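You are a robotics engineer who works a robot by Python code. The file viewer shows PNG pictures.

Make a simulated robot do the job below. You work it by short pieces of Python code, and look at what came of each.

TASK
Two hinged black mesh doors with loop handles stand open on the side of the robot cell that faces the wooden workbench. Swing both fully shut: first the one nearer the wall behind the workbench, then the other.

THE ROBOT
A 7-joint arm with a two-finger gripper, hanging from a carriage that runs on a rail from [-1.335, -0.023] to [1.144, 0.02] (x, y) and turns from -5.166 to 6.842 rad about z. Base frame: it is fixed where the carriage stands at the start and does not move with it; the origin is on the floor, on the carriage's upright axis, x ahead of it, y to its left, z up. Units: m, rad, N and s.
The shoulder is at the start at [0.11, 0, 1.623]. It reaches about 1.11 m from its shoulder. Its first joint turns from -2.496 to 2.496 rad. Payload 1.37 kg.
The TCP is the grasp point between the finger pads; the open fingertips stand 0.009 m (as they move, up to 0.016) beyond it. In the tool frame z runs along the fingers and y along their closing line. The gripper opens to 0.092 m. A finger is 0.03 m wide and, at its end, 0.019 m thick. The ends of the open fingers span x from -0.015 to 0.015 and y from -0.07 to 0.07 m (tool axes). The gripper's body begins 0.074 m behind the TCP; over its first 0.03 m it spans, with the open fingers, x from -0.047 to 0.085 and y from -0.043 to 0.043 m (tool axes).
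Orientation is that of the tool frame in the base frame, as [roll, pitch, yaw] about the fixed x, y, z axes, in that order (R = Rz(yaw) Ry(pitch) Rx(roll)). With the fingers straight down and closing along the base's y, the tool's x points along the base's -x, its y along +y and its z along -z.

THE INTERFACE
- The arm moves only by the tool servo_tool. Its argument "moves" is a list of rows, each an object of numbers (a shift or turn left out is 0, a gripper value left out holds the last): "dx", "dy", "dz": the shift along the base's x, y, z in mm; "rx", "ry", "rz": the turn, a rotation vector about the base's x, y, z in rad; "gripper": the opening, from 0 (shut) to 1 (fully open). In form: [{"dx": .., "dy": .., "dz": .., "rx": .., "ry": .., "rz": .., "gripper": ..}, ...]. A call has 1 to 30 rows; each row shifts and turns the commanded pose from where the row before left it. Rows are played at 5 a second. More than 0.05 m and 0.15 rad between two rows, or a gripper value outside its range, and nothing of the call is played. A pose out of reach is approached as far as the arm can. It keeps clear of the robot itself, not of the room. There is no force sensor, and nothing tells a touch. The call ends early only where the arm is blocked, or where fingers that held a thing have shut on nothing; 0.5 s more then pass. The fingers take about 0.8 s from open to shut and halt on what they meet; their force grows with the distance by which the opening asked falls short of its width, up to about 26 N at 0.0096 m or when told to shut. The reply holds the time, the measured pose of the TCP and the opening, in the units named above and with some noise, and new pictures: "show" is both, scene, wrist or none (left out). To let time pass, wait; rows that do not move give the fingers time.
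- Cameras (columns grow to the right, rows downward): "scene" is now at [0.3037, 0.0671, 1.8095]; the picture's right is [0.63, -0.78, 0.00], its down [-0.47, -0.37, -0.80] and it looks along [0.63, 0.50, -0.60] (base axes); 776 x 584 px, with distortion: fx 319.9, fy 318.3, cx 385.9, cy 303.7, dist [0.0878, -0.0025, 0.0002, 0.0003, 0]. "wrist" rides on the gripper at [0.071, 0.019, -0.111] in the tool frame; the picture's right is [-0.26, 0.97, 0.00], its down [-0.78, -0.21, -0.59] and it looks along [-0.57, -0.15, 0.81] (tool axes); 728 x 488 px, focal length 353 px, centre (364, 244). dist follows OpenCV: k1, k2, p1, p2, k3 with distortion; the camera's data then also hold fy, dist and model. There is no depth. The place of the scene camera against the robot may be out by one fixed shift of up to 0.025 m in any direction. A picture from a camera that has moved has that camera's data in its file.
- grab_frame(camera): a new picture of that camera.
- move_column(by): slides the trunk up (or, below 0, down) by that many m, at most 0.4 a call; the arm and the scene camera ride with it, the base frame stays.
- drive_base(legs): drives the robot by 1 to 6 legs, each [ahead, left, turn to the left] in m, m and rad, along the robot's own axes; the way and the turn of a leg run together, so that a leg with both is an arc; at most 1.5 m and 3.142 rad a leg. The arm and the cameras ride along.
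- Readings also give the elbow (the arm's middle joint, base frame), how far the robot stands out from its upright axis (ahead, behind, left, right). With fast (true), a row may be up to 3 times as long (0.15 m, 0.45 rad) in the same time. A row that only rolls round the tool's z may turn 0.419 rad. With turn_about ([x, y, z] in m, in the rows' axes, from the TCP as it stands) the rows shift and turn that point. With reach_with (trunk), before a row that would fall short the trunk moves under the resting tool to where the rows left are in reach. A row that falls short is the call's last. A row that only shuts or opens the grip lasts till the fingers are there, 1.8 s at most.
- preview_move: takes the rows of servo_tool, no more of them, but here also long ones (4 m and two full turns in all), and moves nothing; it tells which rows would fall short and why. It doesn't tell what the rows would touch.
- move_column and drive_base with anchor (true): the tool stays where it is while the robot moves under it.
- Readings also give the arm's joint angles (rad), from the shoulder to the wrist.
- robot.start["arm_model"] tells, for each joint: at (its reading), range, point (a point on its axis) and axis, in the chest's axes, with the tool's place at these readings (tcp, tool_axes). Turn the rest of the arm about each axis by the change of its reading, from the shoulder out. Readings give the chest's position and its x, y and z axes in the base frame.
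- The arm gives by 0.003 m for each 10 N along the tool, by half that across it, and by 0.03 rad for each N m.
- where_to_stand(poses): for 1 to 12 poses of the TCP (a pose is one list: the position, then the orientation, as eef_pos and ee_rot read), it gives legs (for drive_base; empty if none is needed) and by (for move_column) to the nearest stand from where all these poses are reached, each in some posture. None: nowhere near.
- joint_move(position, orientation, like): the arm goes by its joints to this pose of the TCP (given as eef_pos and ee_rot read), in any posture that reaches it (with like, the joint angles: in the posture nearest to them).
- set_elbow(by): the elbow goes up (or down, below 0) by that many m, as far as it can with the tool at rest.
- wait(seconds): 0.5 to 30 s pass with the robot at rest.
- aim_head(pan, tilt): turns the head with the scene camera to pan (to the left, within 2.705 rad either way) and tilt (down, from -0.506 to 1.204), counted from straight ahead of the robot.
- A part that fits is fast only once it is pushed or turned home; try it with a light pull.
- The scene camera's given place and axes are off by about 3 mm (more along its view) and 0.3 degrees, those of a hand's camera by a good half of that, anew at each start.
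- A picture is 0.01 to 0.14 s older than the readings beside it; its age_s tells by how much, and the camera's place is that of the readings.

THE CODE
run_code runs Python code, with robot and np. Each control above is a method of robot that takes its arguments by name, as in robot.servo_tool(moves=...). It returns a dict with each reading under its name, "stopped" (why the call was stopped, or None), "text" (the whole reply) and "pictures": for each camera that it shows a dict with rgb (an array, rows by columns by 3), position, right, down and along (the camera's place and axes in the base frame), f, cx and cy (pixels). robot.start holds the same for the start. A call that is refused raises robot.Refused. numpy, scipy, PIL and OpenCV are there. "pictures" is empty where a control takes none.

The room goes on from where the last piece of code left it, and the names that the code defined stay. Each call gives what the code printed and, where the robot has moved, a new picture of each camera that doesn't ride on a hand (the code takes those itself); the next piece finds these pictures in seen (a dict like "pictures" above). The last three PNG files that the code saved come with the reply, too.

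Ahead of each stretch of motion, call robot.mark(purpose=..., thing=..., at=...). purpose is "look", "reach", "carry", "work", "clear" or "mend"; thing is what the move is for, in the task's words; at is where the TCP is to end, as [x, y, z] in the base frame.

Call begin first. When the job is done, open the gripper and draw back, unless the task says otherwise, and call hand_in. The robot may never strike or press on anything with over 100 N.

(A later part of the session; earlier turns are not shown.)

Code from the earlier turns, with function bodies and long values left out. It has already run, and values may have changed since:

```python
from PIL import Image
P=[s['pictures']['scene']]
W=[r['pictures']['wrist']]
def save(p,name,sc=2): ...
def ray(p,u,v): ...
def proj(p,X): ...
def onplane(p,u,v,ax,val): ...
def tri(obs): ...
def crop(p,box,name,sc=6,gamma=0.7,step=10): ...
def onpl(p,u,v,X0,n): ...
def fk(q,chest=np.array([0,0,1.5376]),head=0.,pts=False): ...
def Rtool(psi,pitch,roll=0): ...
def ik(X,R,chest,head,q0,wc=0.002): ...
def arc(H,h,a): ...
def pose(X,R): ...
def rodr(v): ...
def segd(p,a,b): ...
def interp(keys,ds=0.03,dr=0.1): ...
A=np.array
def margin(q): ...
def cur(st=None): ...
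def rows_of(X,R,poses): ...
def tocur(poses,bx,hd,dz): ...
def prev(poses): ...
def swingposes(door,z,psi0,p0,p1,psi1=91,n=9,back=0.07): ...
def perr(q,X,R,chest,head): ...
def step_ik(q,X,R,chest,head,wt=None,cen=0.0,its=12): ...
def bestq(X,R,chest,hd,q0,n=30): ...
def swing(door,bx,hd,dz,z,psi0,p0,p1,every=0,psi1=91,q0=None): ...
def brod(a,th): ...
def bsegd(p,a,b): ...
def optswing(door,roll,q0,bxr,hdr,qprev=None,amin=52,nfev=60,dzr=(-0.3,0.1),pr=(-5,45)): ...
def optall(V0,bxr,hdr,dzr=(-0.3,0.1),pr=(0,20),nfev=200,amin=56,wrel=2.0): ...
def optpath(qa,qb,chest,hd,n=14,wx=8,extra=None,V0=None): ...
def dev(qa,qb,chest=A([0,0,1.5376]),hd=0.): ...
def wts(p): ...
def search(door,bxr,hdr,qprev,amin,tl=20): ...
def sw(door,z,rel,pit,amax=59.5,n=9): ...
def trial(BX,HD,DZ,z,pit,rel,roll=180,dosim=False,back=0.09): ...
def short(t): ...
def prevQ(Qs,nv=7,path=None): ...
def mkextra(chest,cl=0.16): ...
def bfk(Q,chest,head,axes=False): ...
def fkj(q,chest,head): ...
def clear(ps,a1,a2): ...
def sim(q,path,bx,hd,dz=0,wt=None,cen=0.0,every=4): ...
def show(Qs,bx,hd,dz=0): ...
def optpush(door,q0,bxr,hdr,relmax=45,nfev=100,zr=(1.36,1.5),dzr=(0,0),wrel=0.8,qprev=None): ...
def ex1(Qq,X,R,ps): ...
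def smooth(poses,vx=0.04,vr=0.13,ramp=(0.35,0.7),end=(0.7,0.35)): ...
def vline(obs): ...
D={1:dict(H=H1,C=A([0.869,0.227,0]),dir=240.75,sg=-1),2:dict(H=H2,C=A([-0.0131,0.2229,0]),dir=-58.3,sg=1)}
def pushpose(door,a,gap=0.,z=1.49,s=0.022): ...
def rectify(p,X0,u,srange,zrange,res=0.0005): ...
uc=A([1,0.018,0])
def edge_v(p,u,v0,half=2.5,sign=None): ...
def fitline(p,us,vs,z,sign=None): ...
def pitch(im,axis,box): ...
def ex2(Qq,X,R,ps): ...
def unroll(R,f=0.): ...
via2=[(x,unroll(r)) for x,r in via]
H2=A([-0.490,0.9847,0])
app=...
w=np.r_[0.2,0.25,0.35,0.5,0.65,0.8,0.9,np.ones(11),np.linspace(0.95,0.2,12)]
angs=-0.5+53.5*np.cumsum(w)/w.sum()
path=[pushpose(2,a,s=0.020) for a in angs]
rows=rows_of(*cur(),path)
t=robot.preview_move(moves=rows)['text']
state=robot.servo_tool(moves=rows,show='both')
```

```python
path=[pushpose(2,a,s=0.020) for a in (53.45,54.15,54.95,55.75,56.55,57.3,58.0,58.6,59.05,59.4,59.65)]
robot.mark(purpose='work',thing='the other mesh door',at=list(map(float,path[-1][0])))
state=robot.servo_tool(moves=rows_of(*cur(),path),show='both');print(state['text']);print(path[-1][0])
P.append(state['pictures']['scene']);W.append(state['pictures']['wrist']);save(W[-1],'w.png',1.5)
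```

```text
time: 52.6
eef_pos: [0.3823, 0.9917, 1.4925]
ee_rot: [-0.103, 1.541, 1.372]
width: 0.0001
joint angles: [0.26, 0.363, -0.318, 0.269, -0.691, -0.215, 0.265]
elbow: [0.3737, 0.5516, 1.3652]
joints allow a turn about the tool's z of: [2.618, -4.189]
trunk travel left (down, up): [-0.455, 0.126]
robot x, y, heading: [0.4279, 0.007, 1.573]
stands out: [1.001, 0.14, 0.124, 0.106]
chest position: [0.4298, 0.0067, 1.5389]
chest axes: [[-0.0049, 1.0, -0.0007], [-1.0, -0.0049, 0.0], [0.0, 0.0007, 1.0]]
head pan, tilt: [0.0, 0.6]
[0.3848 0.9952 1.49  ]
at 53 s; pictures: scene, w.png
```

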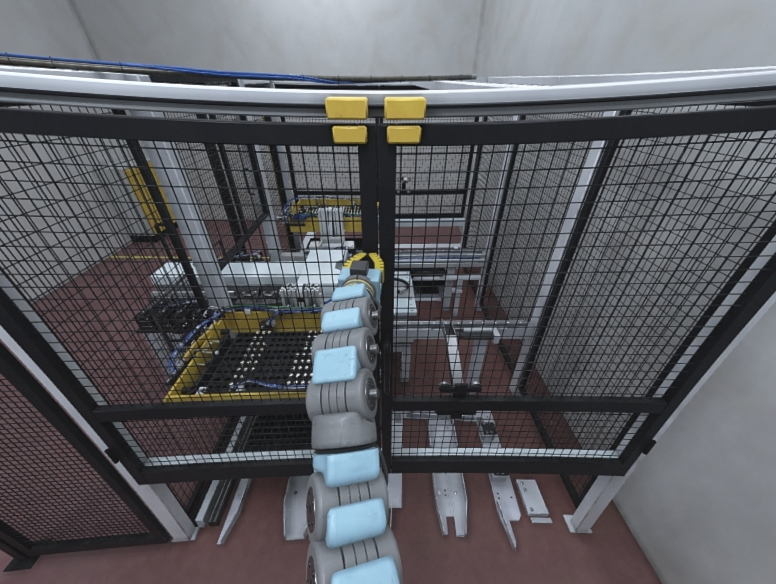

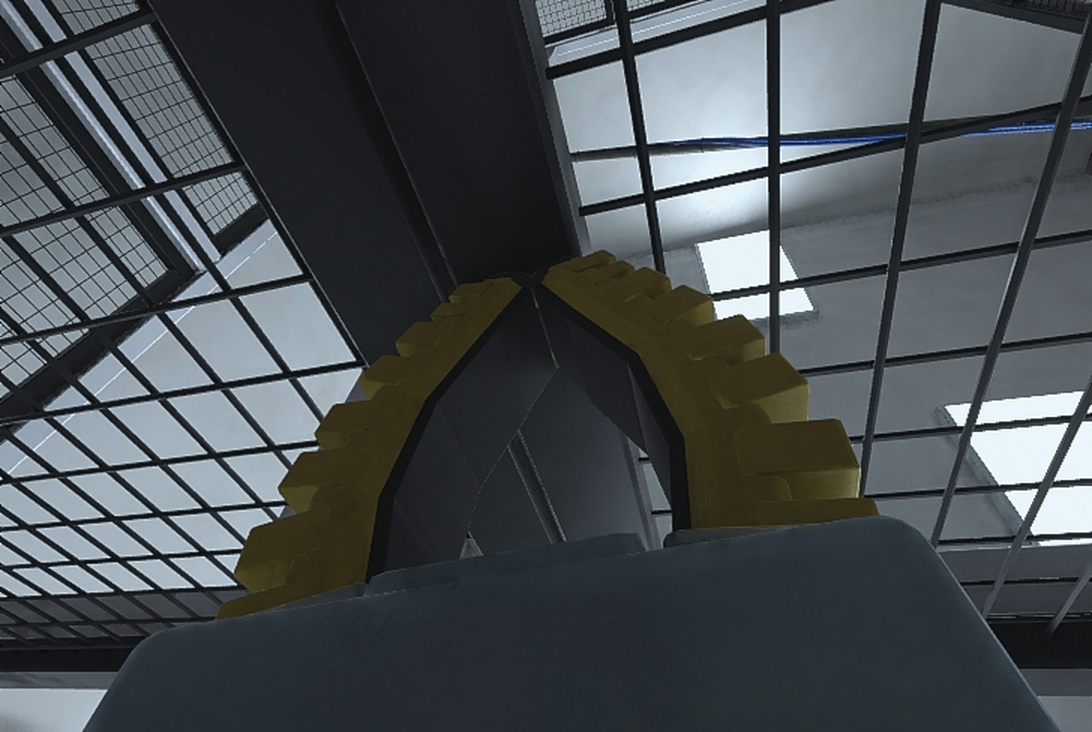

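```python
X,R=cur()
ds=np.cumsum([0.008,0.018,0.03,0.04,0.04,0.04,0.035,0.025,0.014])
path=[(X+A([0,-d,-0.06*(d/0.25)**2]),R) for d in ds];rows=rows_of(X,R,path)
for rw,g in zip(rows,[0,0,0,0.25,0.5,0.75,1,1,1]): rw['gripper']=float(g)
t=robot.preview_move(moves=rows)['text'];print(t);assert 'every row' in t
robot.mark(purpose='clear',thing='the other mesh door',at=list(map(float,path[-1][0])))
state=robot.servo_tool(moves=rows);print(state['text'])
P.append(robot.grab_frame(camera='scene')['pictures']['scene']);W.append(robot.grab_frame(camera='wrist')['pictures']['wrist']);save(W[-1],'w.png',1.5);save(P[-1],'s.png')
us1=[420,470,482,515,525,535,545,555,603,610,617];vs1=np.interp(us1,[385,550,620],[473,473.5,475.3])
print('door1 bottom',fitline(P[-1],us1,vs1,0.57,1))
us2=[143,152,160,185,195,205,230,260,275];vs2=np.interp(us2,[140,200,280],[484,480,476])
print('door2 bottom',fitline(P[-1],us2,vs2,0.57,1))
us=list(range(160,290,12));print('sill left',fitline(P[5],us,np.interp(us,[150,190,380,480,600],[470,467,460,459.5,461]),0.612,-1))
Image.fromarray(rectify(W[-1],[0.405,1.014,0],uc,(-0.25,0.25),(1.4,1.85),0.0006)).save('c0.png')
```

```text
every row is in reach
time: 54.8
eef_pos: [0.3839, 0.7456, 1.4325]
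ee_rot: [-0.211, 1.541, 1.265]
width: 0.0918
joint angles: [-0.183, 0.14, -0.464, 0.613, -0.593, -0.321, -0.63]
elbow: [0.2457, 0.3571, 1.2863]
joints allow a turn about the tool's z of: [3.84, -4.014]
trunk travel left (down, up): [-0.455, 0.126]
robot x, y, heading: [0.4279, 0.007, 1.573]
stands out: [0.756, 0.14, 0.264, 0.1]
chest position: [0.4304, 0.0073, 1.5379]
chest axes: [[-0.0047, 1.0, 0.0002], [-1.0, -0.0047, 0.0], [0.0, -0.0002, 1.0]]
head pan, tilt: [0.0, 0.6]
door1 bottom deg 1.17 y@0.41 1.0021 rms 0.0005
door2 bottom deg 1.20 y@0.41 1.0022 rms 0.0014
sill left deg 0.89 y@0.41 1.0265 rms 0.0007
at 55 s; pictures: scene, w.png, s.png, c0.png
```

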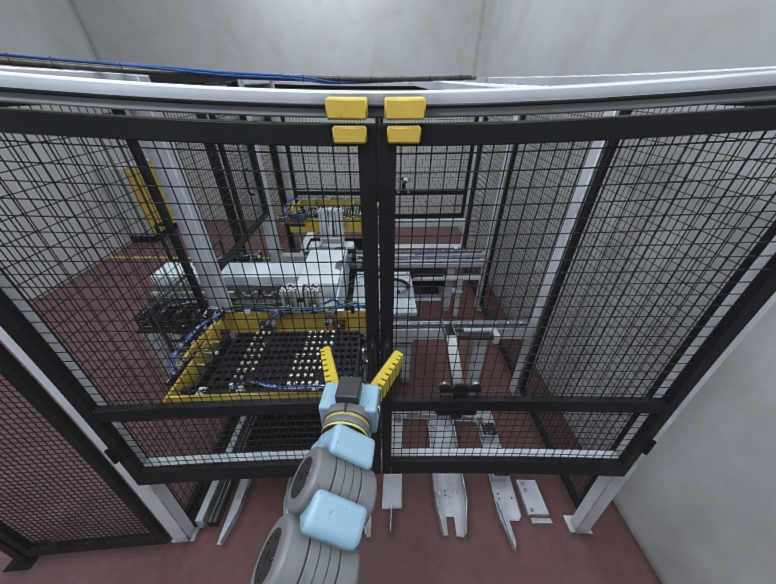

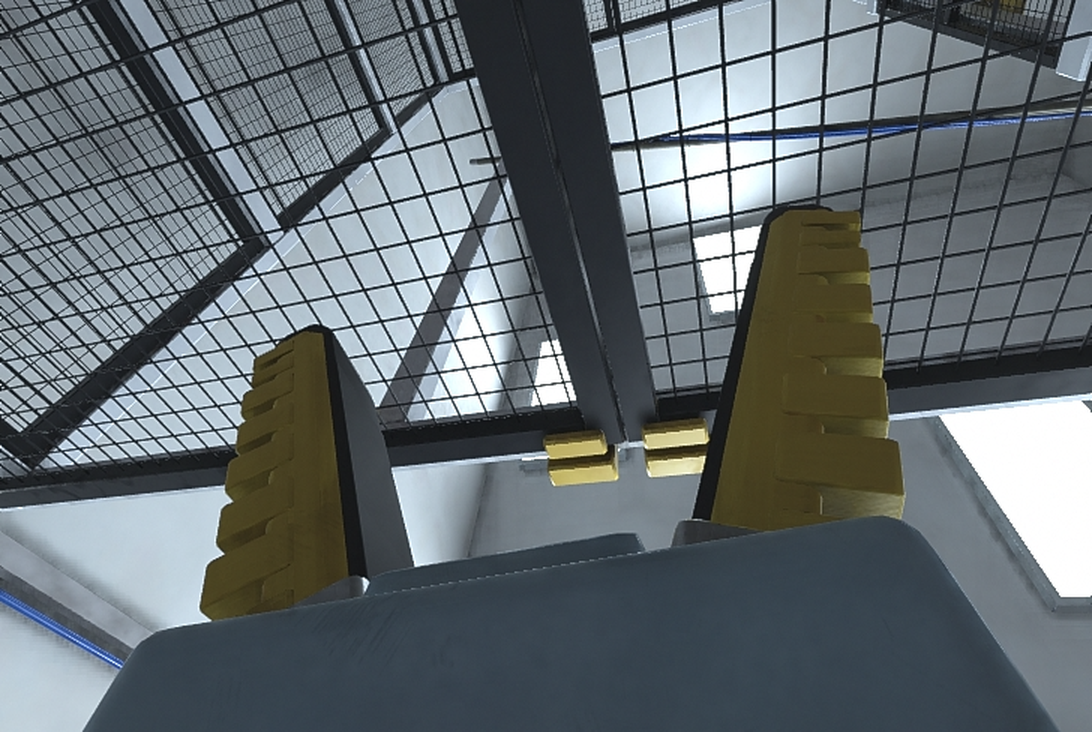

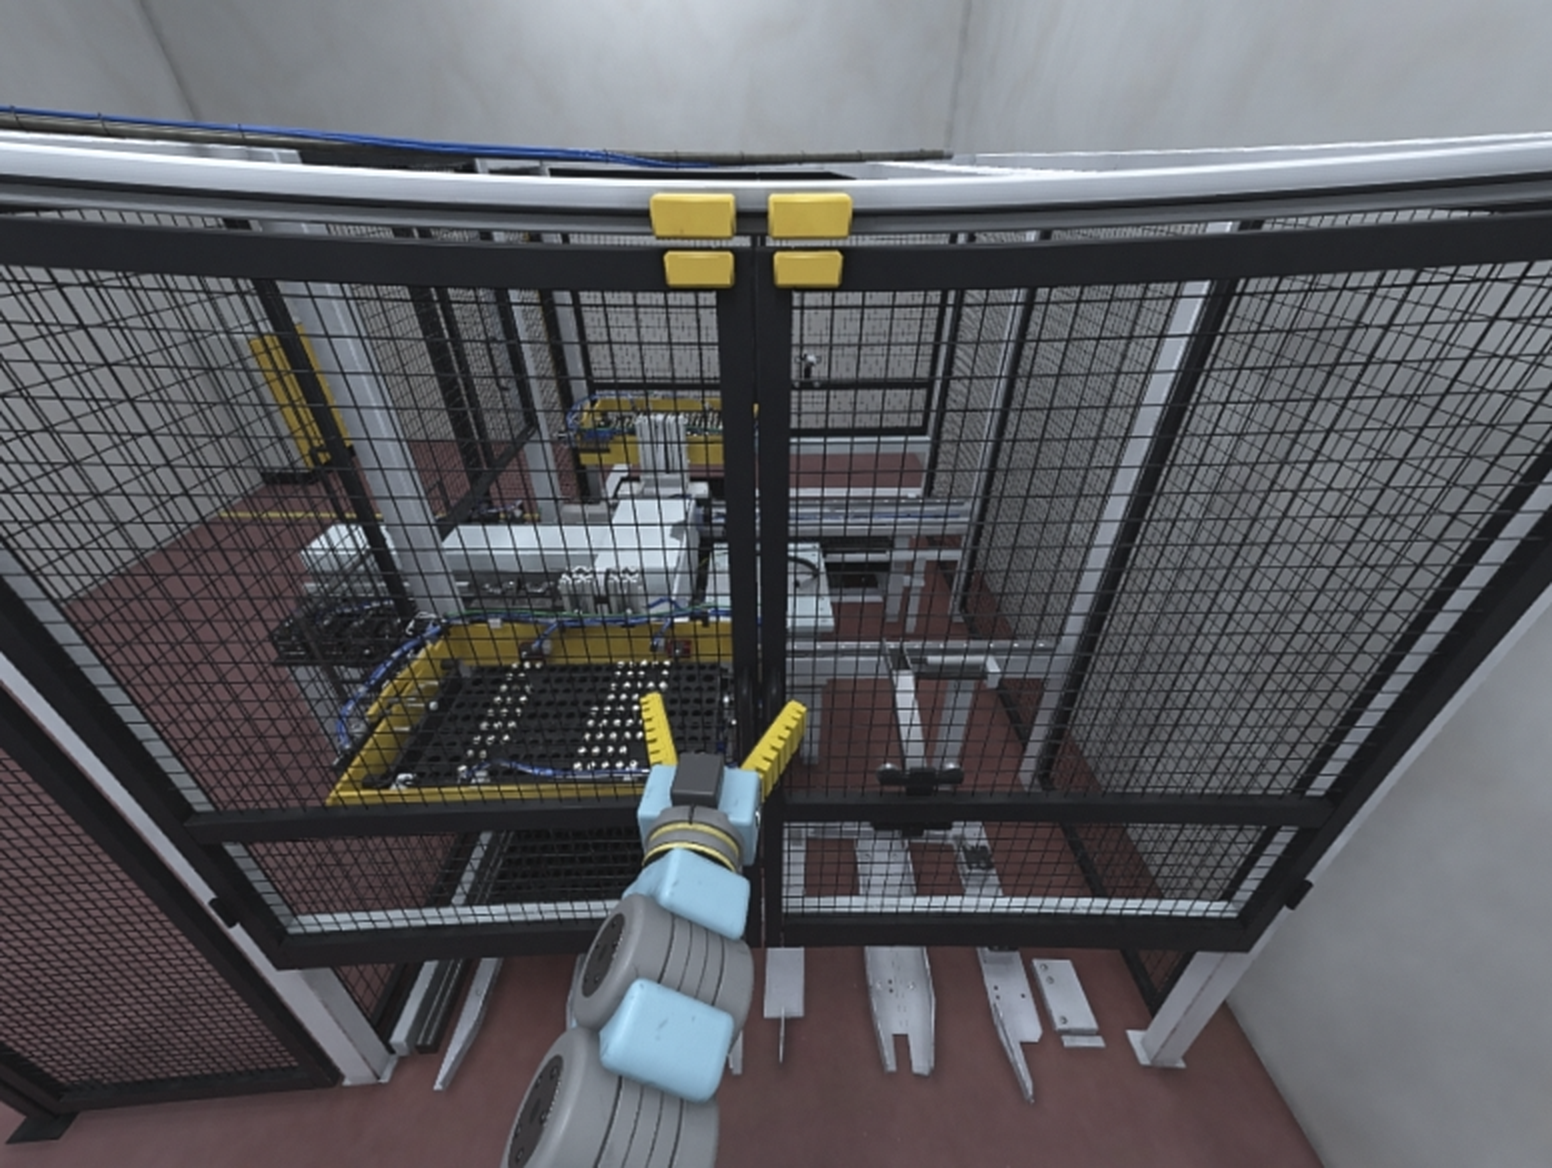

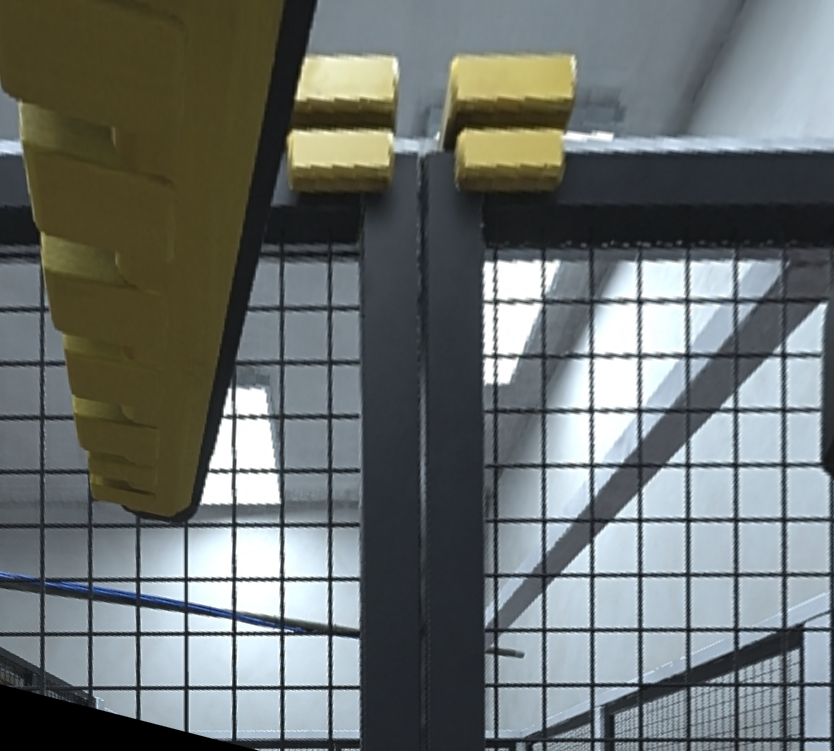

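Request:
hand_in()

```text
Handed in.
```

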